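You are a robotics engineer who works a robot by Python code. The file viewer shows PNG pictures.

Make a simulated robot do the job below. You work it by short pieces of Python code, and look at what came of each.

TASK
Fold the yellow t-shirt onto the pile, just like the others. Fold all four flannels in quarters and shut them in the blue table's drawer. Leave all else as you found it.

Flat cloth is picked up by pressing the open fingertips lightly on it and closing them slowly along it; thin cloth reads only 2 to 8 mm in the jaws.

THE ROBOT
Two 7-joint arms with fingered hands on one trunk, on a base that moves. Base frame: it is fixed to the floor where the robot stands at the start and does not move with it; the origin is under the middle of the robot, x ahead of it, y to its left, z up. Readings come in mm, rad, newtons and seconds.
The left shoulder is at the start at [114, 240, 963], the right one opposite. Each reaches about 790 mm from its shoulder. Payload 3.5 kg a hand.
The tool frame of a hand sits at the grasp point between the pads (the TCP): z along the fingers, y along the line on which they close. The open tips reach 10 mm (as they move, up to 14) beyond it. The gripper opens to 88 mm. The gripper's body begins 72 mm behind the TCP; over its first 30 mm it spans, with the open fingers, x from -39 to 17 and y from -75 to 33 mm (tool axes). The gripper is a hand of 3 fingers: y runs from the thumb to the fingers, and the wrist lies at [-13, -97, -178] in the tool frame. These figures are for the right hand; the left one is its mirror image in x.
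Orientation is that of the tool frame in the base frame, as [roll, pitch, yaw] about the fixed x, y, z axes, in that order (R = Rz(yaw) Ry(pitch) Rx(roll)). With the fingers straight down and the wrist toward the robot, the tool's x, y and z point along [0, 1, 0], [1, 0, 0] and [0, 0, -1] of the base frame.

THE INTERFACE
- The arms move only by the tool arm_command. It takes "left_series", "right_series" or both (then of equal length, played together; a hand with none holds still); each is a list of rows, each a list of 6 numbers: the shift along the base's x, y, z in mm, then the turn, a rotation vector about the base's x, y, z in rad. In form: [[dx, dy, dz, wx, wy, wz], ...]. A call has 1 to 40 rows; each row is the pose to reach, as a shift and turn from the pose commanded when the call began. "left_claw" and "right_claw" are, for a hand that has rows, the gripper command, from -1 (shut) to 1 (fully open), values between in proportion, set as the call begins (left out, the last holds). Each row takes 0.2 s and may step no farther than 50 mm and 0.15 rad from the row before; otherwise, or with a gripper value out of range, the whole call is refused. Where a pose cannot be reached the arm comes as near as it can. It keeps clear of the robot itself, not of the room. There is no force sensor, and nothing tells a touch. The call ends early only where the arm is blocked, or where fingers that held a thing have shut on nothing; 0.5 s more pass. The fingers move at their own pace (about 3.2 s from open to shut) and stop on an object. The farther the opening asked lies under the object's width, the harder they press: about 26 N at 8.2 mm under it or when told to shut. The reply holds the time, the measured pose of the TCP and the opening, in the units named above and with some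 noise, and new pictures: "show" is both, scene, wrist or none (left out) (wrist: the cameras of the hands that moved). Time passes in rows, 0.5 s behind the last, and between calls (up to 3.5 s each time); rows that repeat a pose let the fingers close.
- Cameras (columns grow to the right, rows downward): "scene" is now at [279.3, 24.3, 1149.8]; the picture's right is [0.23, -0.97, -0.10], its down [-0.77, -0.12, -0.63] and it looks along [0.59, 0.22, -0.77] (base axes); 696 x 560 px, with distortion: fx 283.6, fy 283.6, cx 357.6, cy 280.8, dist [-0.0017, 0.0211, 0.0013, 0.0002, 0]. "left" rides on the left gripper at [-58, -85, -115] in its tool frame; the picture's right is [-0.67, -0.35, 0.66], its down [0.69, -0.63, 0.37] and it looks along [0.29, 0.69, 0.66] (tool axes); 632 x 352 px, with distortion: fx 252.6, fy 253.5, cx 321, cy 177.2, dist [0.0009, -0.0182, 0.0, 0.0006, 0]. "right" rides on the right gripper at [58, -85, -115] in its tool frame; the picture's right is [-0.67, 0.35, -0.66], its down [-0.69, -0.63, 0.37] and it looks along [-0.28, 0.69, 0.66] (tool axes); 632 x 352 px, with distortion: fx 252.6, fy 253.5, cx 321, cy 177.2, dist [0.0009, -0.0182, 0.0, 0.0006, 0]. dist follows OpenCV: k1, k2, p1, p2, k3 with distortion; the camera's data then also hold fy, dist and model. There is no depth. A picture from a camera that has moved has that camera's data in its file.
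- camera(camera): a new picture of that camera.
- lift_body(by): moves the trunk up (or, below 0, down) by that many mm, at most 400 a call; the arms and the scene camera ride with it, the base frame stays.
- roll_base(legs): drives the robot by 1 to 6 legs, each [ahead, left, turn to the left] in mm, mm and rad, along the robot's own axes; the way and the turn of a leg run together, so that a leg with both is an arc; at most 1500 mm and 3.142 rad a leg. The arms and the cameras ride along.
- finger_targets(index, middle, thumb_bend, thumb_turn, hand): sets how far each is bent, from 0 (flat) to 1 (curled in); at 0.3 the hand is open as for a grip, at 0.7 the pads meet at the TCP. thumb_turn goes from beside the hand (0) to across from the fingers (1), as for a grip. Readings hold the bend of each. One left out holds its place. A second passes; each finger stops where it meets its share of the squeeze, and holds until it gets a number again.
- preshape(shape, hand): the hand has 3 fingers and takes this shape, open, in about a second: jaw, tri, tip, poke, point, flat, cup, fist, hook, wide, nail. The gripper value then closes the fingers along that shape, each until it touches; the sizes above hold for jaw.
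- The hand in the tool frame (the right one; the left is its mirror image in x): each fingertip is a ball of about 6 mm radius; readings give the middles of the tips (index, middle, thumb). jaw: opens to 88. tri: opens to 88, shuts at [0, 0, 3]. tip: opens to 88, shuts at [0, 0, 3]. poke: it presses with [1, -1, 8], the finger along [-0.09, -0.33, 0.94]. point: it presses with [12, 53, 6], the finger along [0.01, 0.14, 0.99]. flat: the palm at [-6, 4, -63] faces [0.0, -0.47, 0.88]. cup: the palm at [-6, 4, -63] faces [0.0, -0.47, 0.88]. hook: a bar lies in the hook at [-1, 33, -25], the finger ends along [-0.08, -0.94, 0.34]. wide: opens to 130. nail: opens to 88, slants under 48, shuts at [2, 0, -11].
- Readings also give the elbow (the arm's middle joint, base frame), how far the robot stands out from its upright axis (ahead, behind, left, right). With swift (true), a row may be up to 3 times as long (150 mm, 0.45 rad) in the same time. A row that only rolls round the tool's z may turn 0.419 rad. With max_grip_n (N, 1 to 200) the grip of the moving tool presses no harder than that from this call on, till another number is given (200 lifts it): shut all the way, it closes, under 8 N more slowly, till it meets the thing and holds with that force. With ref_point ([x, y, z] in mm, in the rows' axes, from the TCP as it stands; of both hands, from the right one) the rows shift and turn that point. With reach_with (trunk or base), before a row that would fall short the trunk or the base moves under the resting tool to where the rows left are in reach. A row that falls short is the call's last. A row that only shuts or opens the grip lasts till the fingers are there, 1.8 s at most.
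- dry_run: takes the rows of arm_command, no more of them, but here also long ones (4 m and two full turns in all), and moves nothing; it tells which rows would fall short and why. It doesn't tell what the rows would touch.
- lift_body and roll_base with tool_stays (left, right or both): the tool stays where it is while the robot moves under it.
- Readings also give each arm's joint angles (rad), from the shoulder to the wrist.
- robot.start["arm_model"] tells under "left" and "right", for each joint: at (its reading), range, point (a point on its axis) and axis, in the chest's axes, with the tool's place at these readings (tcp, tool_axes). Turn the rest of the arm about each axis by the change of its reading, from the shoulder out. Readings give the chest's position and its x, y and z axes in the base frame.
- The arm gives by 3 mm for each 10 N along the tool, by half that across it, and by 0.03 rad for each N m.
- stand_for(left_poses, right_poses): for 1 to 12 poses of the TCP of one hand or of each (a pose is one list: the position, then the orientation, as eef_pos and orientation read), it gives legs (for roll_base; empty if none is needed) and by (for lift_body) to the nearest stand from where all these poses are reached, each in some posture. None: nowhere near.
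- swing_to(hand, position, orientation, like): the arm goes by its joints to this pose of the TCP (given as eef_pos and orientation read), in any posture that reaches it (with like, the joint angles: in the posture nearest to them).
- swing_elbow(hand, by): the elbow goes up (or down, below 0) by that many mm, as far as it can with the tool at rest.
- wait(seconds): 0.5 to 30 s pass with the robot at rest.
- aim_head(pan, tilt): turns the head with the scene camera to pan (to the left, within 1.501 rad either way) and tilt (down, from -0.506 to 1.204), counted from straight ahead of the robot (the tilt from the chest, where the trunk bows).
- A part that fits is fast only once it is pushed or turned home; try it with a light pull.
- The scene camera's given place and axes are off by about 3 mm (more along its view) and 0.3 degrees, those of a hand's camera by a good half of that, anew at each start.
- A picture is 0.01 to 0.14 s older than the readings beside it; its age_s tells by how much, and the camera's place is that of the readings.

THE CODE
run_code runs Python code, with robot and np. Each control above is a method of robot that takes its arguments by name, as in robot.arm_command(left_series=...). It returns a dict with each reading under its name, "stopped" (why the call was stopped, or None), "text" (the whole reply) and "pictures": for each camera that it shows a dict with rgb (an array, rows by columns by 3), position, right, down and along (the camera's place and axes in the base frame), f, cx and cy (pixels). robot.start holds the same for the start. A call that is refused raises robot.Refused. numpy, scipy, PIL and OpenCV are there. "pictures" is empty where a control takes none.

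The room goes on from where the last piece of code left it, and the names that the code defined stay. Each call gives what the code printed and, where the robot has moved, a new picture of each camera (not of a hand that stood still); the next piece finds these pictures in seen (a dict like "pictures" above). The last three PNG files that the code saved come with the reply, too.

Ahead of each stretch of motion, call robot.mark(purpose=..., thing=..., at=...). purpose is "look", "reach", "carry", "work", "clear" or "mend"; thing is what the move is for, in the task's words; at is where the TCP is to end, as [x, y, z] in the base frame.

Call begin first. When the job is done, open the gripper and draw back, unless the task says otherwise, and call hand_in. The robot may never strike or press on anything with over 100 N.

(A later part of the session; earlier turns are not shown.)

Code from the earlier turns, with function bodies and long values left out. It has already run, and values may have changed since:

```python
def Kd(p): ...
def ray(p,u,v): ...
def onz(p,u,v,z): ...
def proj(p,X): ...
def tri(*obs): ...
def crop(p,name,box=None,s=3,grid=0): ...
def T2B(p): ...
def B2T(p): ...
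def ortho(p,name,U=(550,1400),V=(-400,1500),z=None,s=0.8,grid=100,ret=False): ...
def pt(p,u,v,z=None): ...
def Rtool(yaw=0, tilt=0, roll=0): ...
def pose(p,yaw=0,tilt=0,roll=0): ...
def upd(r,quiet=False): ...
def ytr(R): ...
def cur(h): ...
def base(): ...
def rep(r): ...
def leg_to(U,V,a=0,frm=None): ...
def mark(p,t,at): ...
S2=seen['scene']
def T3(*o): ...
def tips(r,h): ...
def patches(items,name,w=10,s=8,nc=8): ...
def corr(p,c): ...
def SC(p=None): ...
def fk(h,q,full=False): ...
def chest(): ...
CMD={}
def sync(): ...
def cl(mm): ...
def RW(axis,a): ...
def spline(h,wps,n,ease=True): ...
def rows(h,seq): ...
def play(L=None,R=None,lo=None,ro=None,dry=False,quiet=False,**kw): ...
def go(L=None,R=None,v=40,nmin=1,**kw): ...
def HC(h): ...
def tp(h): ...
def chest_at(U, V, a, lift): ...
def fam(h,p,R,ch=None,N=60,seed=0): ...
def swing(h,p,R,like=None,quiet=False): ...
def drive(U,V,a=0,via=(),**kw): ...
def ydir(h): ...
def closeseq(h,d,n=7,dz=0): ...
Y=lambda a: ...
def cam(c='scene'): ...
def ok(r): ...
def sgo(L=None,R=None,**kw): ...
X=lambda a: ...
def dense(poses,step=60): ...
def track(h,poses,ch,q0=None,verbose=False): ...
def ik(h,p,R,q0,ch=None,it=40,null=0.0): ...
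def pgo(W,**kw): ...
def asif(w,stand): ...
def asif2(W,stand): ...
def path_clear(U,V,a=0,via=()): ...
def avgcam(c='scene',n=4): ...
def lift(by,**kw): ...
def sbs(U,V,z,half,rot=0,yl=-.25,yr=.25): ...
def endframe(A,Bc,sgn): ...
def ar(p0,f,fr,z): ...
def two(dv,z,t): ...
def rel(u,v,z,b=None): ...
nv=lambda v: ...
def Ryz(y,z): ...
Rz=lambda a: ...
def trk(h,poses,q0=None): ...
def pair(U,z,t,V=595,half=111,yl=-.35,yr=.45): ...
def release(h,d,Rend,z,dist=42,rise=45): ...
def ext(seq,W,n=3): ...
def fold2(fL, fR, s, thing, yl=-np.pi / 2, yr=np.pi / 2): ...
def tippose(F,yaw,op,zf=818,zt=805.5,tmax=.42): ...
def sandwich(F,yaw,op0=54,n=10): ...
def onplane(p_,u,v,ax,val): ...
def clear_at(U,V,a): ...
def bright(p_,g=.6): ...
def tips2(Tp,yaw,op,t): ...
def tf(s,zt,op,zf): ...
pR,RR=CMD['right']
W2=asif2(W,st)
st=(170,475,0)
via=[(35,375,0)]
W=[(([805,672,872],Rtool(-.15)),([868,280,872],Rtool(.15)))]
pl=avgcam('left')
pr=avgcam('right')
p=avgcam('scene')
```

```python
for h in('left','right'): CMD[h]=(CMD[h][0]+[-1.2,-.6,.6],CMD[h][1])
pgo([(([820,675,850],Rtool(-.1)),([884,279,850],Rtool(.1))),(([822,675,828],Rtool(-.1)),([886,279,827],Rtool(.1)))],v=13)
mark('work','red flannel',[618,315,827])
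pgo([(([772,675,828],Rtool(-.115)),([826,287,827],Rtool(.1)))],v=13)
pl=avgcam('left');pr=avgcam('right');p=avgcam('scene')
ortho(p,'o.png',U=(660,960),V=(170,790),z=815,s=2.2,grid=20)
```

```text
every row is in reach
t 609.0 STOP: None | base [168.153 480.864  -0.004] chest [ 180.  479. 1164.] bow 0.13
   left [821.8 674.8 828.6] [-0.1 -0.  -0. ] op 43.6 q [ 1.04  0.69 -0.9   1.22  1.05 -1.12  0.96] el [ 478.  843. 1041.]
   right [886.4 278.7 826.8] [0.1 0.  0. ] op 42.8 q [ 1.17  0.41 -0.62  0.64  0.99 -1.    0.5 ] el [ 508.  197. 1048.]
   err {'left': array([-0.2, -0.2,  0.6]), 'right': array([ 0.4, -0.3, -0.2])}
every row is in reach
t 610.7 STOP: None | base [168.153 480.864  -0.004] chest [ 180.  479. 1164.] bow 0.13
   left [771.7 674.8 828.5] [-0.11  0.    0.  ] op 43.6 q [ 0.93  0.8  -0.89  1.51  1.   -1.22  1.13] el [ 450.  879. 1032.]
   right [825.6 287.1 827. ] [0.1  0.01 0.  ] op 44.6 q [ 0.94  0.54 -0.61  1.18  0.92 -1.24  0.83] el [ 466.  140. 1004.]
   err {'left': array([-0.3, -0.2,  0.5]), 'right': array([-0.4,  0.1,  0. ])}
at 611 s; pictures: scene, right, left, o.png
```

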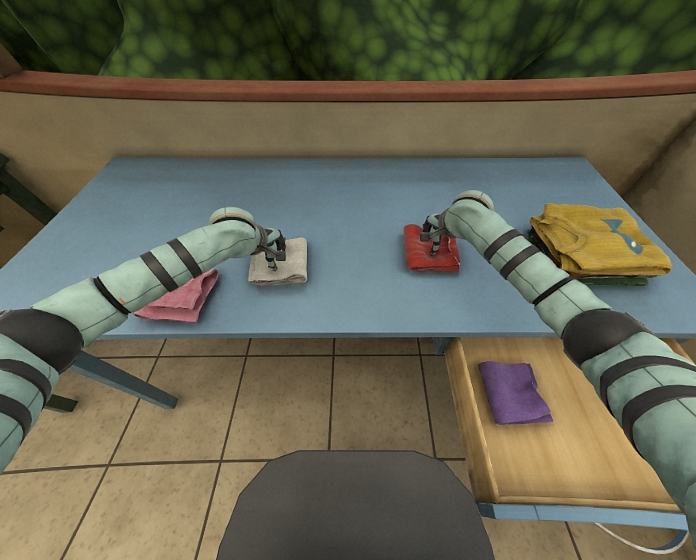

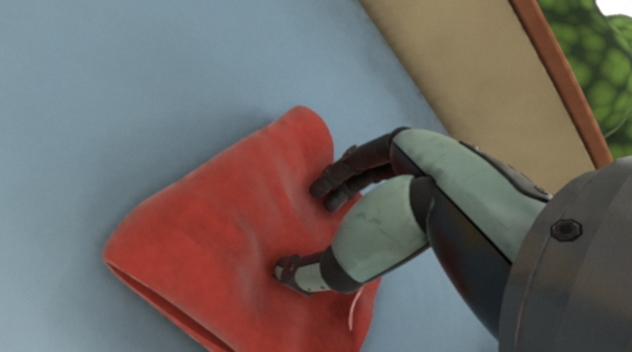

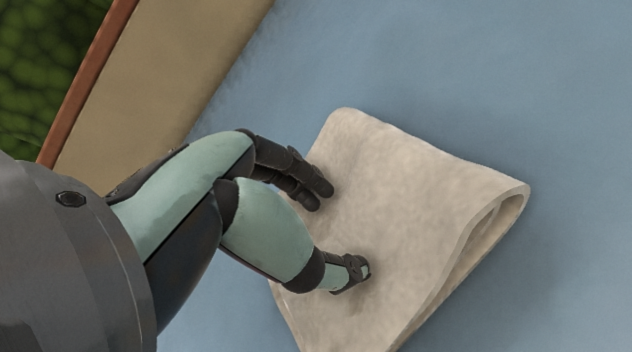

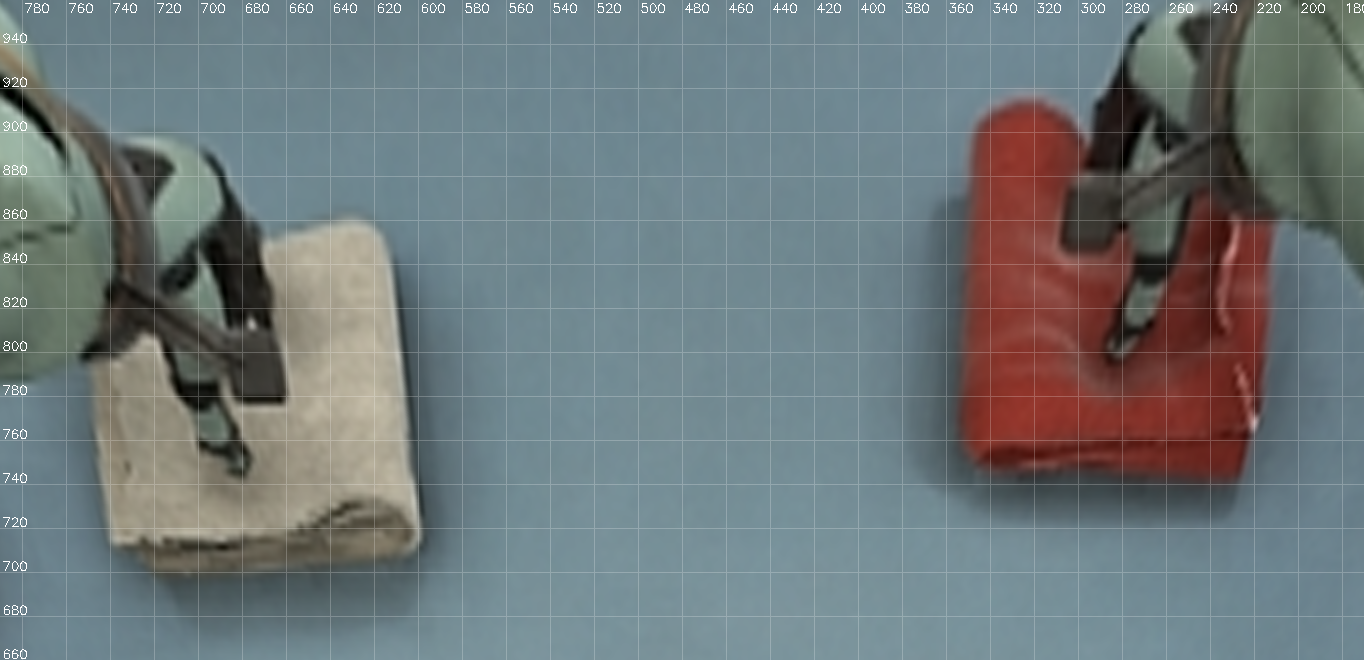

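```python
pgo([(([740,675,826.5],Rtool(-.13)),([785,293,827],Rtool(.1))),(([614,675,826.5],Rtool(-.19)),([620,318,827],Rtool(.13)))],v=22)
pl=avgcam('left');pr=avgcam('right');p=avgcam('scene')
ortho(p,'o.png',U=(480,760),V=(190,790),z=815,s=2.2,grid=20)
```

```text
every row is in reach
t 614.0 STOP: None | base [168.153 480.864  -0.004] chest [ 179.  479. 1164.] bow 0.12
   left [613.7 674.7 827. ] [-0.19  0.    0.  ] op 43.6 q [ 0.64  1.05 -0.88  2.15  0.87 -1.39  1.44] el [ 368.  950. 1029.]
   right [619.3 318.7 827.3] [ 0.13 -0.    0.  ] op 43.9 q [ 0.49  0.7  -0.63  2.11  0.85 -1.7   1.35] el [352.  70. 945.]
   err {'left': array([-0.3, -0.3,  0.5]), 'right': array([-0.7,  0.7,  0.3])}
at 614 s; pictures: scene, right, left, o.png
```

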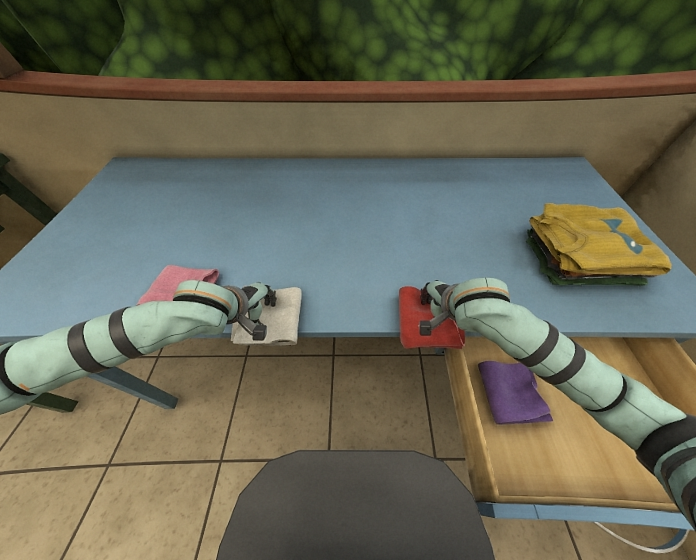

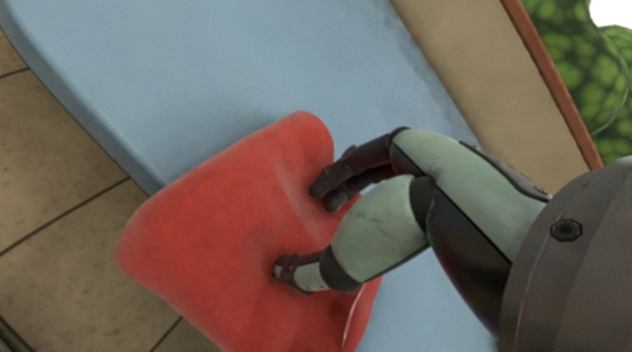

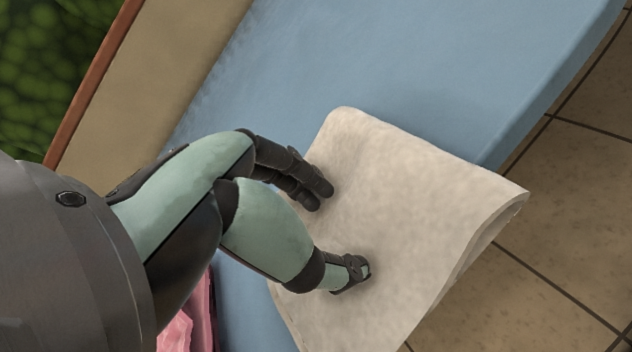

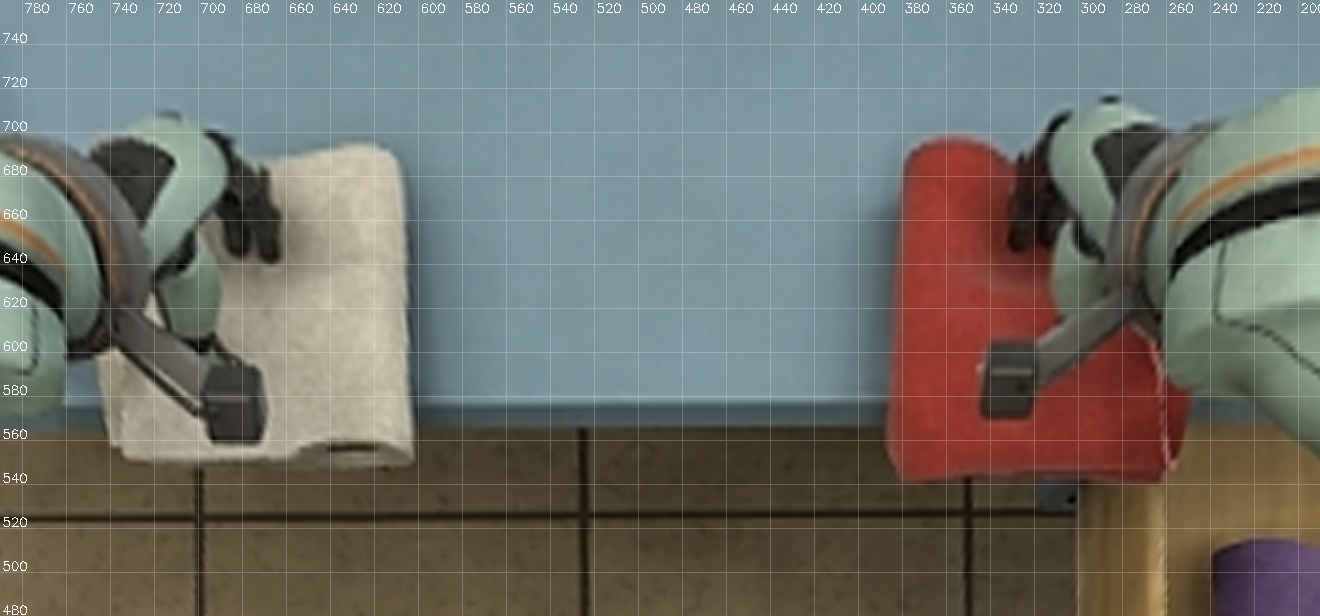

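```python
pgo([(([603,675,827],Rtool(-.19,-.06)),([613,318,827.5],Rtool(.13,-.06)))],v=6,quiet=True)
mark('reach','red flannel',[572,316,812])
W=[(([603,675,850],Rtool(-.19,.05)),([613,318,852],Rtool(.13,.05))),(([575,677,868],Rtool(-.12,.5)),([578,317,870],Rtool(.08,.5))),(([528,680,848],Rtool(0,.92)),([528,316,848],Rtool(0,.92))),(([518,680,814],Rtool(0,1.0)),([518,316,814],Rtool(0,1.0)))]
sl=spline('left',[w[0] for w in W],13);sr=spline('right',[w[1] for w in W],13)
assert ok(play(sl,sr,dry=True))
play(sl[:2],sr[:2],quiet=True); play(sl[2:],sr[2:],lo=62,ro=62)
pl=avgcam('left');pr=avgcam('right');p=avgcam('scene')
crop(pl,'l.png',(200,60,520,352),3,20);crop(pr,'r.png',(110,60,430,352),3,20);ortho(p,'o.png',U=(480,760),V=(190,790),z=815,s=2.2,grid=20)
```

```text
every row is in reach
every row is in reach
t 619.4 STOP: None | base [168.153 480.864  -0.004] chest [ 177.  479. 1164.] bow 0.12
   left [517.6 680.1 814.3] [ 0.  1. -0.] op 60.5 q [-0.05  0.84 -1.01  2.09 -1.15 -1.37  2.32] el [190. 926. 941.]
   right [517.4 316.7 814.5] [ 0.    1.   -0.01] op 61.6 q [-0.08  0.68 -0.99  2.06 -1.22 -1.29  2.19] el [177.  66. 914.]
   err {'left': array([-0.4,  0.1,  0.3]), 'right': array([-0.6,  0.7,  0.5])}
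at 619 s; pictures: scene, right, left, l.png, r.png, o.png
```

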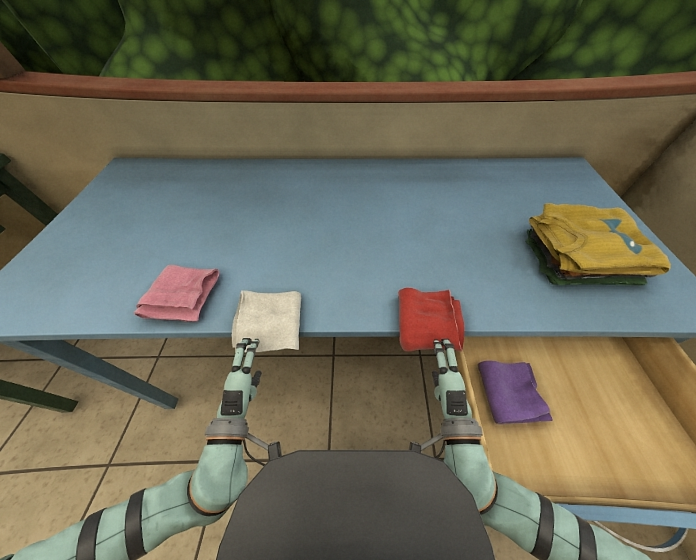

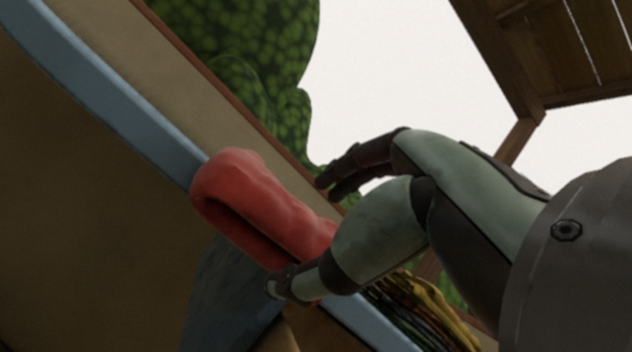

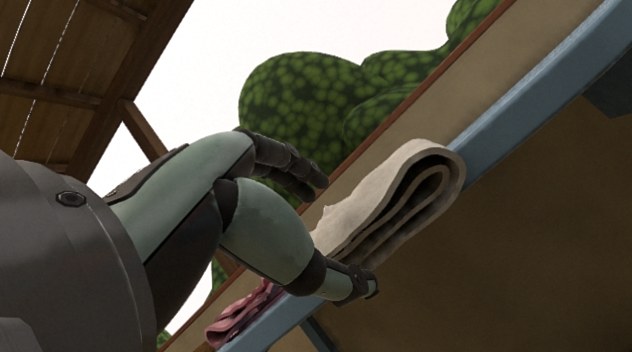

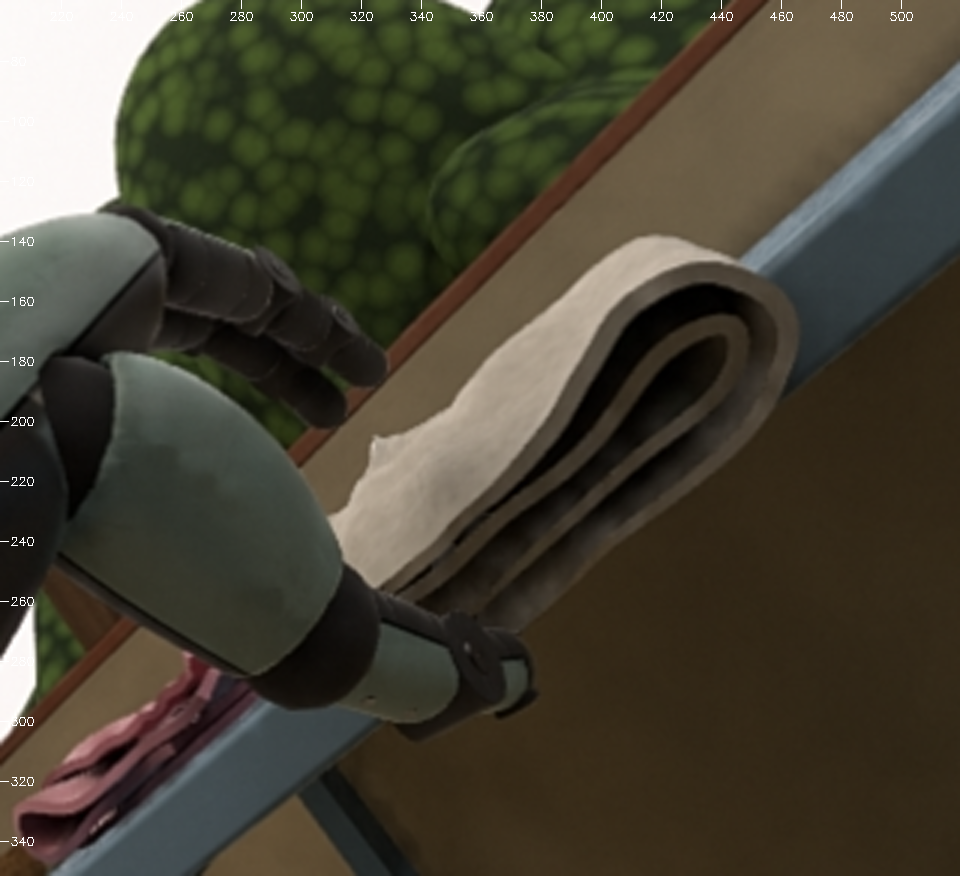

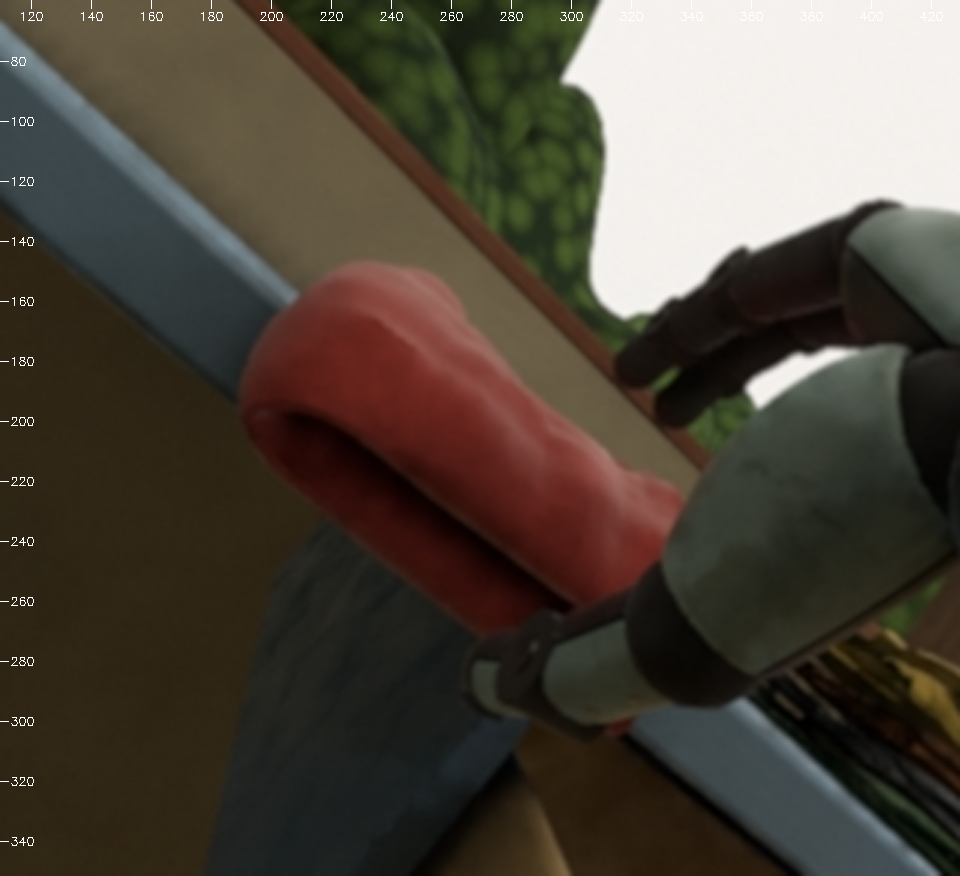

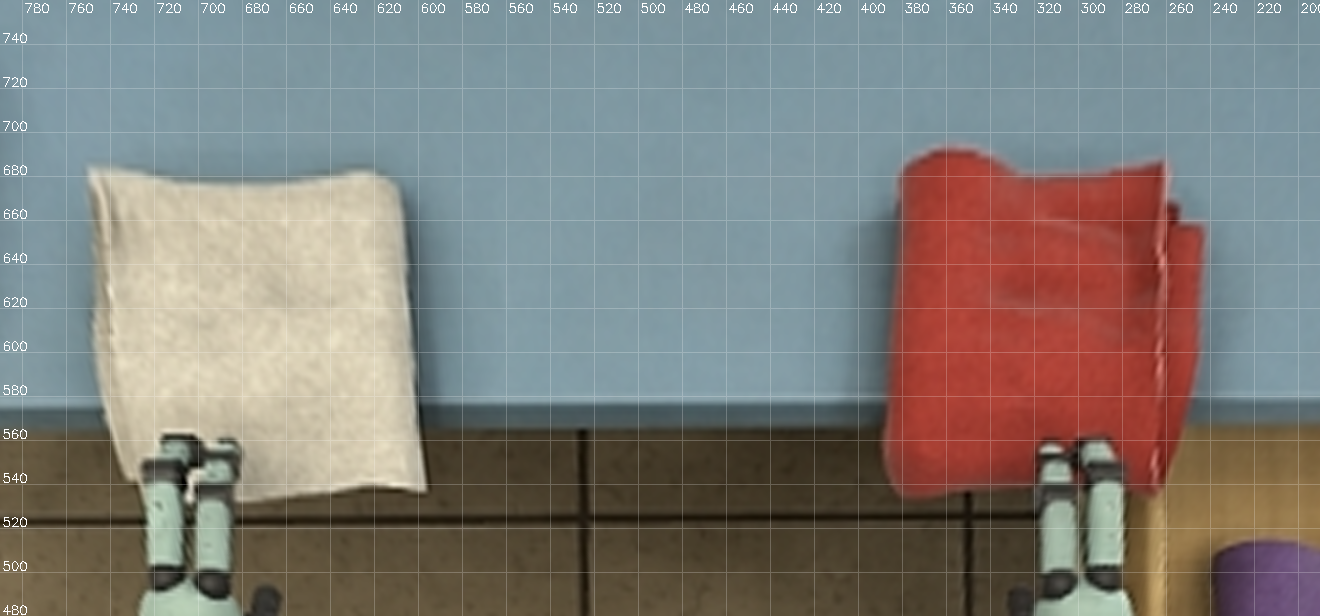

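```python
print([onplane(pl,u,v,0,541).round(1) for u,v in[(373,270),(400,244),(440,213)]],[onplane(pl,u,v,0,537).round(1) for u,v in[(328,255),(360,228)]])
print([onplane(pr,u,v,0,545).round(1) for u,v in[(270,272),(240,249),(205,220),(315,304)]])
print(tp('left'),tp('right'))
```

```text
[array([541. , 689.6, 775.9]), array([541. , 663.8, 778. ]), array([541. , 632.3, 777.4])] [array([537. , 706.3, 802.6]), array([537. , 675.6, 802. ])]
[array([545. , 304.2, 775.1]), array([545. , 330.5, 774.5]), array([545. , 359.4, 774.9]), array([545. , 261.2, 777.3])]
[[540.  674.8 843.5]
 [540.4 689.8 843.6]
 [498.5 680.1 781.7]] [[539.3 322.  844.3]
 [540.  308.2 844.3]
 [499.1 316.2 780.8]]
at 619 s; pictures: none, as the robot has not moved
```

```python
def both(u,z,op,tl,tr): return tips2([u,682,z],0.03,op,tl),tips2([u,316,z],-.05,op,tr)
W=[both(503,765,76,1.0),both(520,762,78,1.0),both(562,765,78,1.02)]
sl=spline('left',[w[0] for w in W],9);sr=spline('right',[w[1] for w in W],9)
S2=[both(np.interp(i,[0,3,7],[562,570,572]),np.interp(i,[0,3,8,11],[765,783,808,812]),max(78-5.5*i,8),np.interp(i,[0,3,9],[1.02,1.12,1.38]),np.interp(i,[0,3,9],[1.02,1.08,1.25])) for i in range(1,16)]
assert ok(play(sl+[w[0] for w in S2],sr+[w[1] for w in S2],dry=True))
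print(track('right',[W[2][1],S2[4][1],S2[-1][1]],chest(),verbose=True))
play(sl,sr,lo=78,ro=78); print(tp('left'),tp('right'))
pl=avgcam('left');pr=avgcam('right')
crop(pl,'l.png',(200,60,560,352),3,20);crop(pr,'r.png',(70,60,430,352),3,20)
```

```text
Traceback (most recent call last):
  File "code197", line 2, in <module>
    W=[both(503,765,76,1.0),both(520,762,78,1.0),both(562,765,78,1.02)]
       ~~~~^^^^^^^^^^^^^^^^
TypeError: both() missing 1 required positional argument: 'tr'
at 619 s; pictures: none, as the robot has not moved
```

```python
W=[both(503,765,76,1.0,1.0),both(520,762,78,1.0,1.0),both(562,765,78,1.02,1.02)]
sl=spline('left',[w[0] for w in W],9);sr=spline('right',[w[1] for w in W],9)
S2=[both(np.interp(i,[0,3,7],[562,570,572]),np.interp(i,[0,3,8,11],[765,783,808,812]),max(78-5.5*i,8),np.interp(i,[0,3,9],[1.02,1.12,1.38]),np.interp(i,[0,3,9],[1.02,1.08,1.25])) for i in range(1,16)]
assert ok(play(sl+[w[0] for w in S2],sr+[w[1] for w in S2],dry=True))
print(track('right',[W[2][1],S2[4][1],S2[-1][1]],chest(),verbose=True))
play(sl,sr,lo=78,ro=78); print(tp('left'),tp('right'))
pl=avgcam('left');pr=avgcam('right')
crop(pl,'l.png',(200,60,560,352),3,20);crop(pr,'r.png',(70,60,430,352),3,20)
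```

```text
every row is in reach
   right [583. 315. 805.] 0.0 [ 0.06  0.59 -0.91  1.9  -1.15 -1.23  2.18] [216.  90. 895.]
   right [582. 315. 823.] 0.0 [ 0.06  0.58 -0.91  1.88 -1.28 -1.28  2.28] [215.  92. 894.]
   right [572. 316. 823.] 0.0 [ 0.05  0.55 -0.93  1.79 -1.42 -1.36  2.43] [212.  99. 890.]
  0.0/0.53
t 622.1 STOP: None | base [168.153 480.864  -0.004] chest [ 177.  479. 1164.] bow 0.12
   left [582.8 682.7 805.8] [0.03 1.02 0.01] op 76.7 q [ 0.09  0.76 -0.96  1.94 -1.07 -1.31  2.31] el [231. 909. 926.]
   right [582.3 315.7 805.3] [-0.04  1.02 -0.01] op 77.4 q [ 0.06  0.6  -0.92  1.91 -1.15 -1.25  2.19] el [218.  88. 898.]
   err {'left': array([-0.4,  0.1,  0.5]), 'right': array([-1. ,  0.8, -0. ])}
[[609.6 678.1 842.4]
 [608.4 692.1 843.2]
 [560.4 681.6 765.2]] [[609.  319.2 842.2]
 [607.8 305.9 842.1]
 [561.4 316.9 763.9]]
at 622 s; pictures: scene, right, left, l.png, r.png
```

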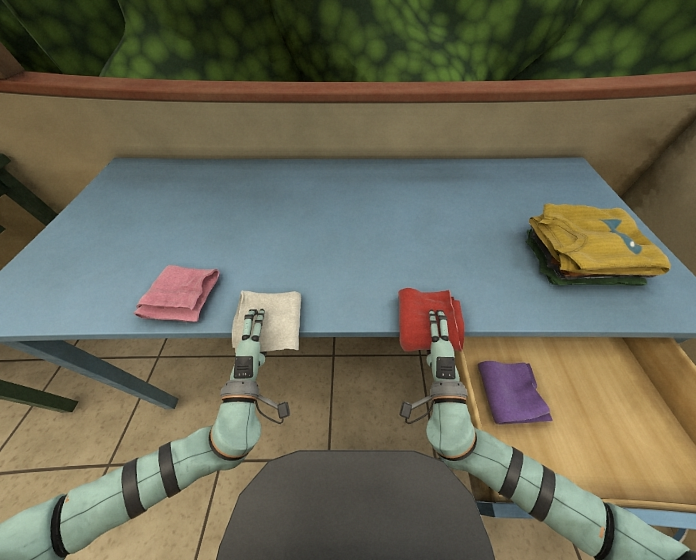

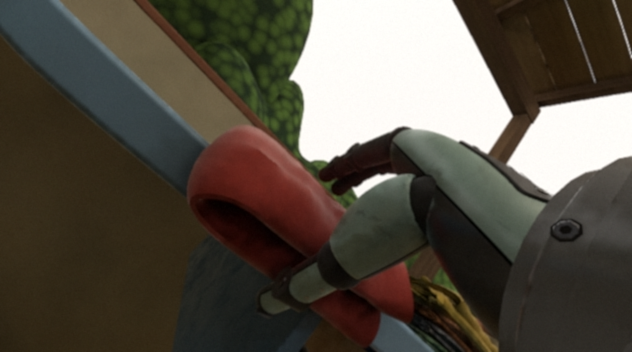

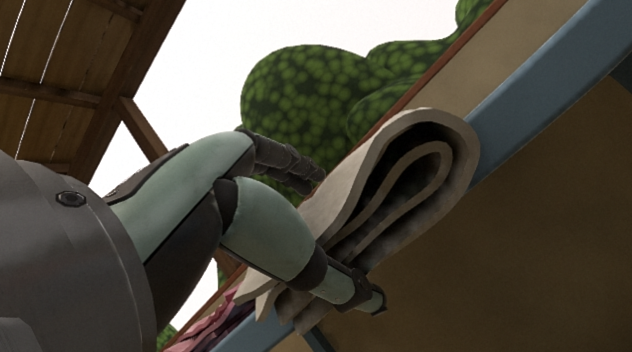

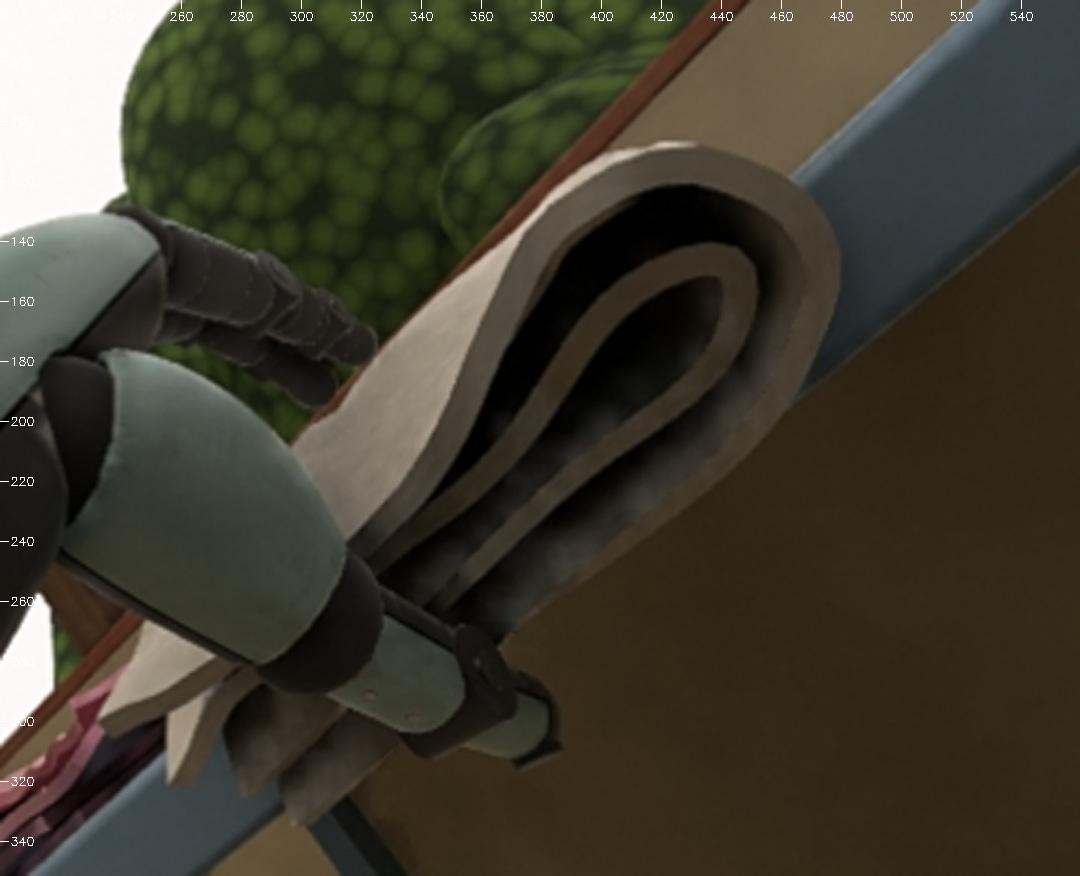

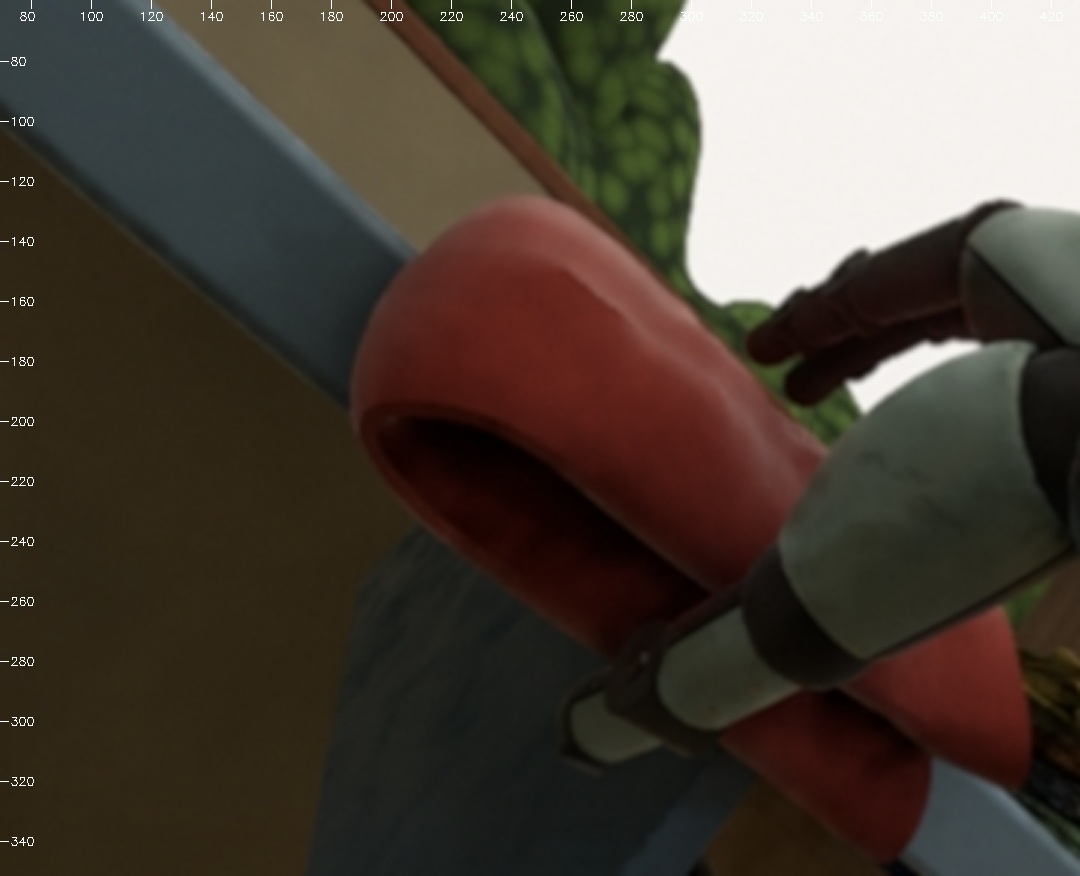

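```python
import inspect
print(base(), tp('left'), tp('right'))
print(len(S2)); print(S2[0]); print(S2[-1])
```

```text
[168.153 480.864  -0.004] [[609.6 678.1 842.4]
 [608.4 692.1 843.2]
 [560.4 681.6 765.2]] [[609.  319.2 842.2]
 [607.8 305.9 842.1]
 [561.4 316.9 763.9]]
15
((array([583.199, 682.556, 809.637]), array([[-0.338,  0.466,  0.818],
       [ 0.941,  0.167,  0.294],
       [ 0.   ,  0.869, -0.495]])), (array([583.697, 315.048, 809.386]), array([[-0.262,  0.489,  0.832],
       [ 0.965,  0.133,  0.226],
       [ 0.   ,  0.862, -0.506]])))
((array([571.046, 681.971, 822.878]), array([[-0.338,  0.178,  0.924],
       [ 0.941,  0.064,  0.332],
       [ 0.   ,  0.982, -0.19 ]])), (array([572.463, 315.977, 822.91 ]), array([[-0.262,  0.304,  0.916],
       [ 0.965,  0.083,  0.249],
       [ 0.   ,  0.949, -0.315]])))
at 622 s; pictures: none, as the robot has not moved
```

```python
pl=avgcam('left');pr=avgcam('right');ps=avgcam('scene')
crop(bright(pl),'a.png',None,2,50);crop(bright(pr),'b.png',None,2,50);crop(bright(ps),'c.png',None,2,50)
for w in S2: print(w[0][0].round(1), w[1][0].round(1))
```

```text
[583.2 682.6 809.6] [583.7 315.  809.4]
[583.3 682.5 813.8] [584.2 315.2 813.4]
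[583.5 682.4 817.8] [584.9 315.3 817.3]
[581.4 682.3 820.9] [583.2 315.4 820.2]
[579.5 682.3 823.7] [581.6 315.5 823.1]
[577.8 682.2 826.5] [580.2 315.6 825.8]
[576.3 682.1 829.1] [578.9 315.7 828.5]
[574.5 682.1 831.6] [577.2 315.7 831.1]
[573.  682.  830.3] [575.7 315.8 830. ]
[572.5 682.  828.9] [574.8 315.9 828.7]
[571.9 682.  827.5] [574.  315.9 827.4]
[571.4 682.  824.8] [573.1 315.9 824.8]
[571.  682.  822.9] [572.5 316.  822.9]
[571.  682.  822.9] [572.5 316.  822.9]
[571.  682.  822.9] [572.5 316.  822.9]
at 622 s; pictures: a.png, b.png, c.png
```

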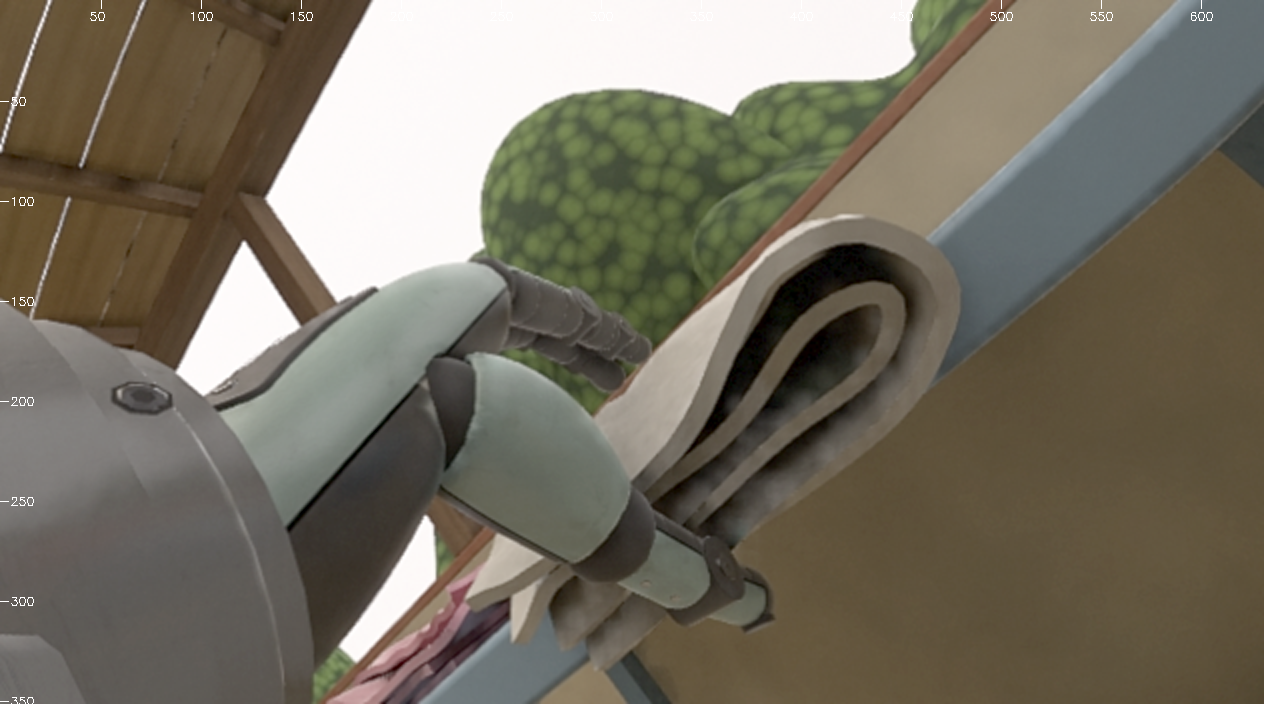

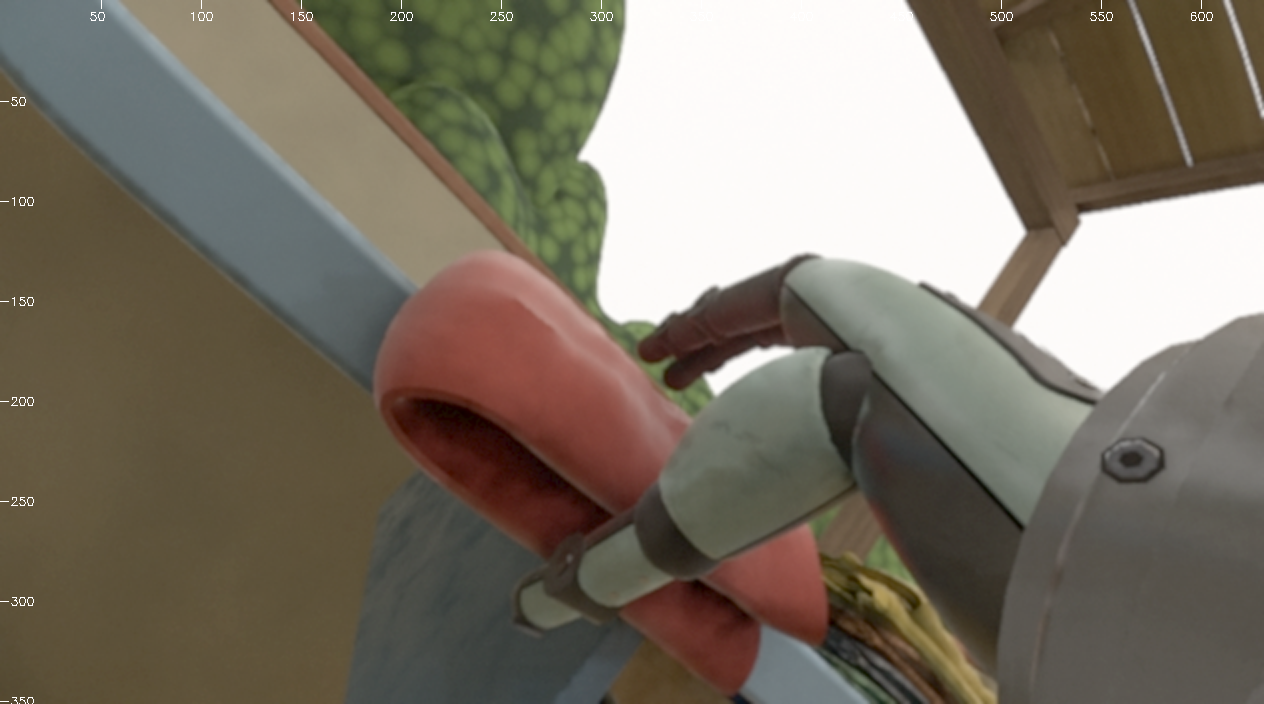

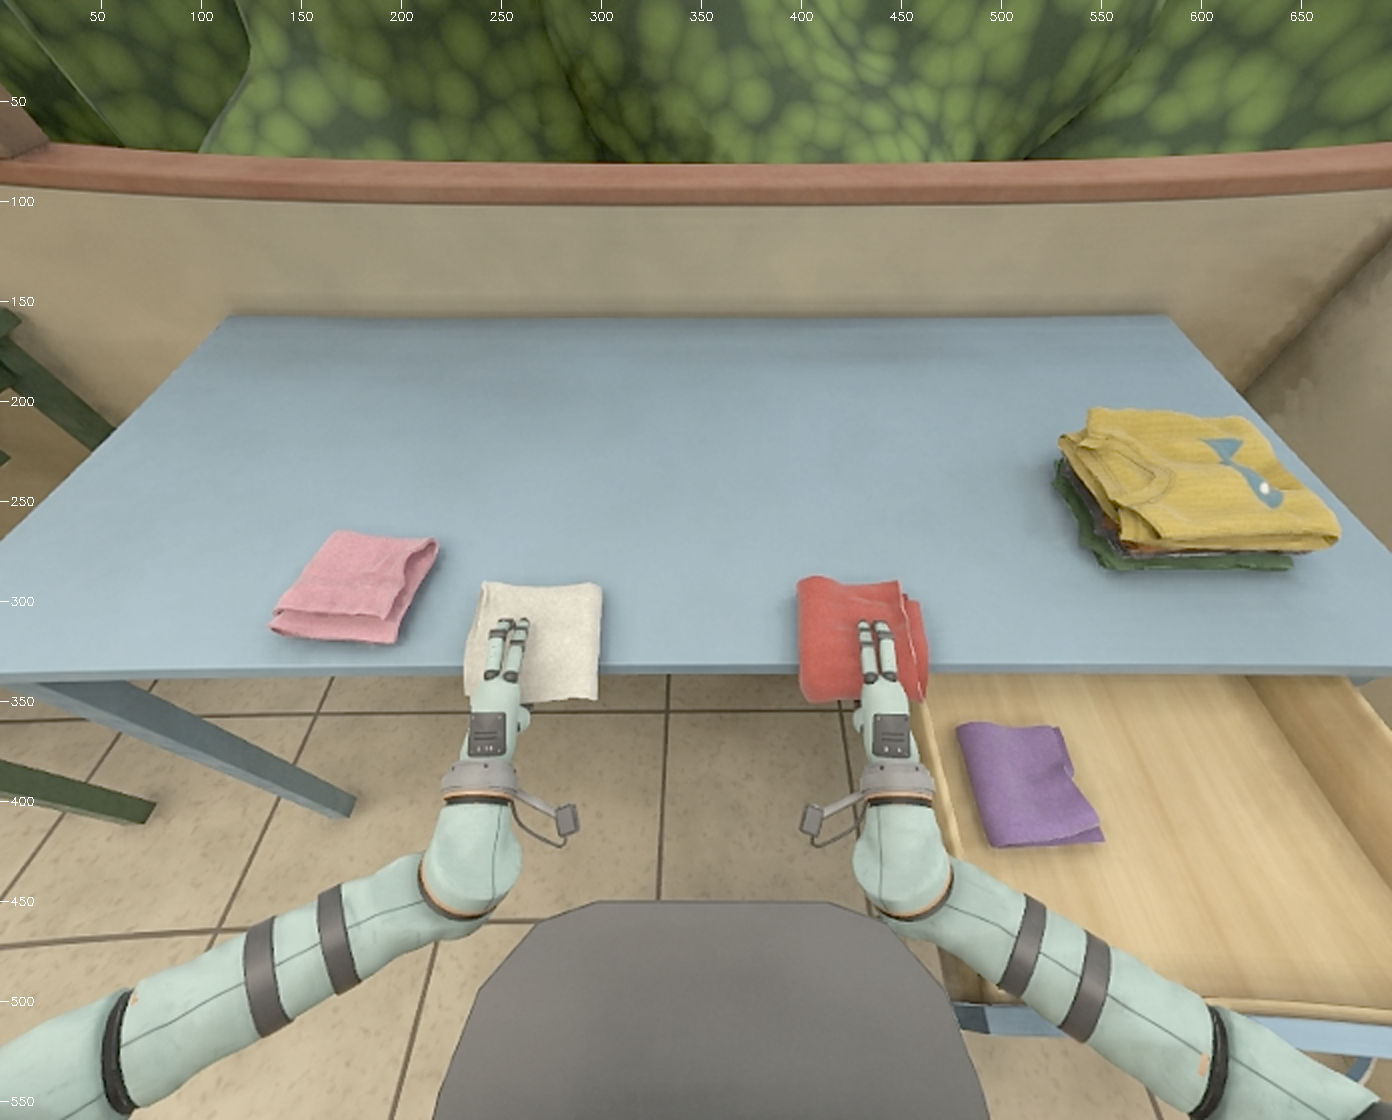

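```python
mark('reach','grey and red flannels',S2[-1][1][0])
r=play([w[0] for w in S2],[w[1] for w in S2],lo=0,ro=0,max_grip_n=15)
print(tp('left'),tp('right'))
pl=avgcam('left');pr=avgcam('right');ps=avgcam('scene')
crop(bright(pl),'a.png',None,2,50);crop(bright(pr),'b.png',None,2,50);crop(bright(ps),'c.png',(200,250,520,420),4,50)
```

```text
t 625.6 STOP: None | base [168.153 480.864  -0.004] chest [ 177.  479. 1164.] bow 0.12
   left [570.7 682.  823.6] [ 0.03  1.38 -0.  ] op 0.0 q [ 0.09  0.68 -0.99  1.71 -1.43 -1.57  2.7 ] el [229. 888. 910.]
   right [571.5 316.9 822.9] [-0.04  1.25 -0.01] op 0.0 q [ 0.06  0.58 -0.96  1.8  -1.4  -1.4   2.44] el [219.  94. 895.]
   err {'left': array([-0.4, -0. ,  0.7]), 'right': array([-1.,  1., -0.])}
[[575.8 679.  826.5]
 [574.9 690.3 826.7]
 [572.5 682.7 807.5]] [[576.3 319.9 824.4]
 [576.1 308.  826.1]
 [570.4 315.9 807.9]]
at 626 s; pictures: scene, right, left, a.png, b.png, c.png
```

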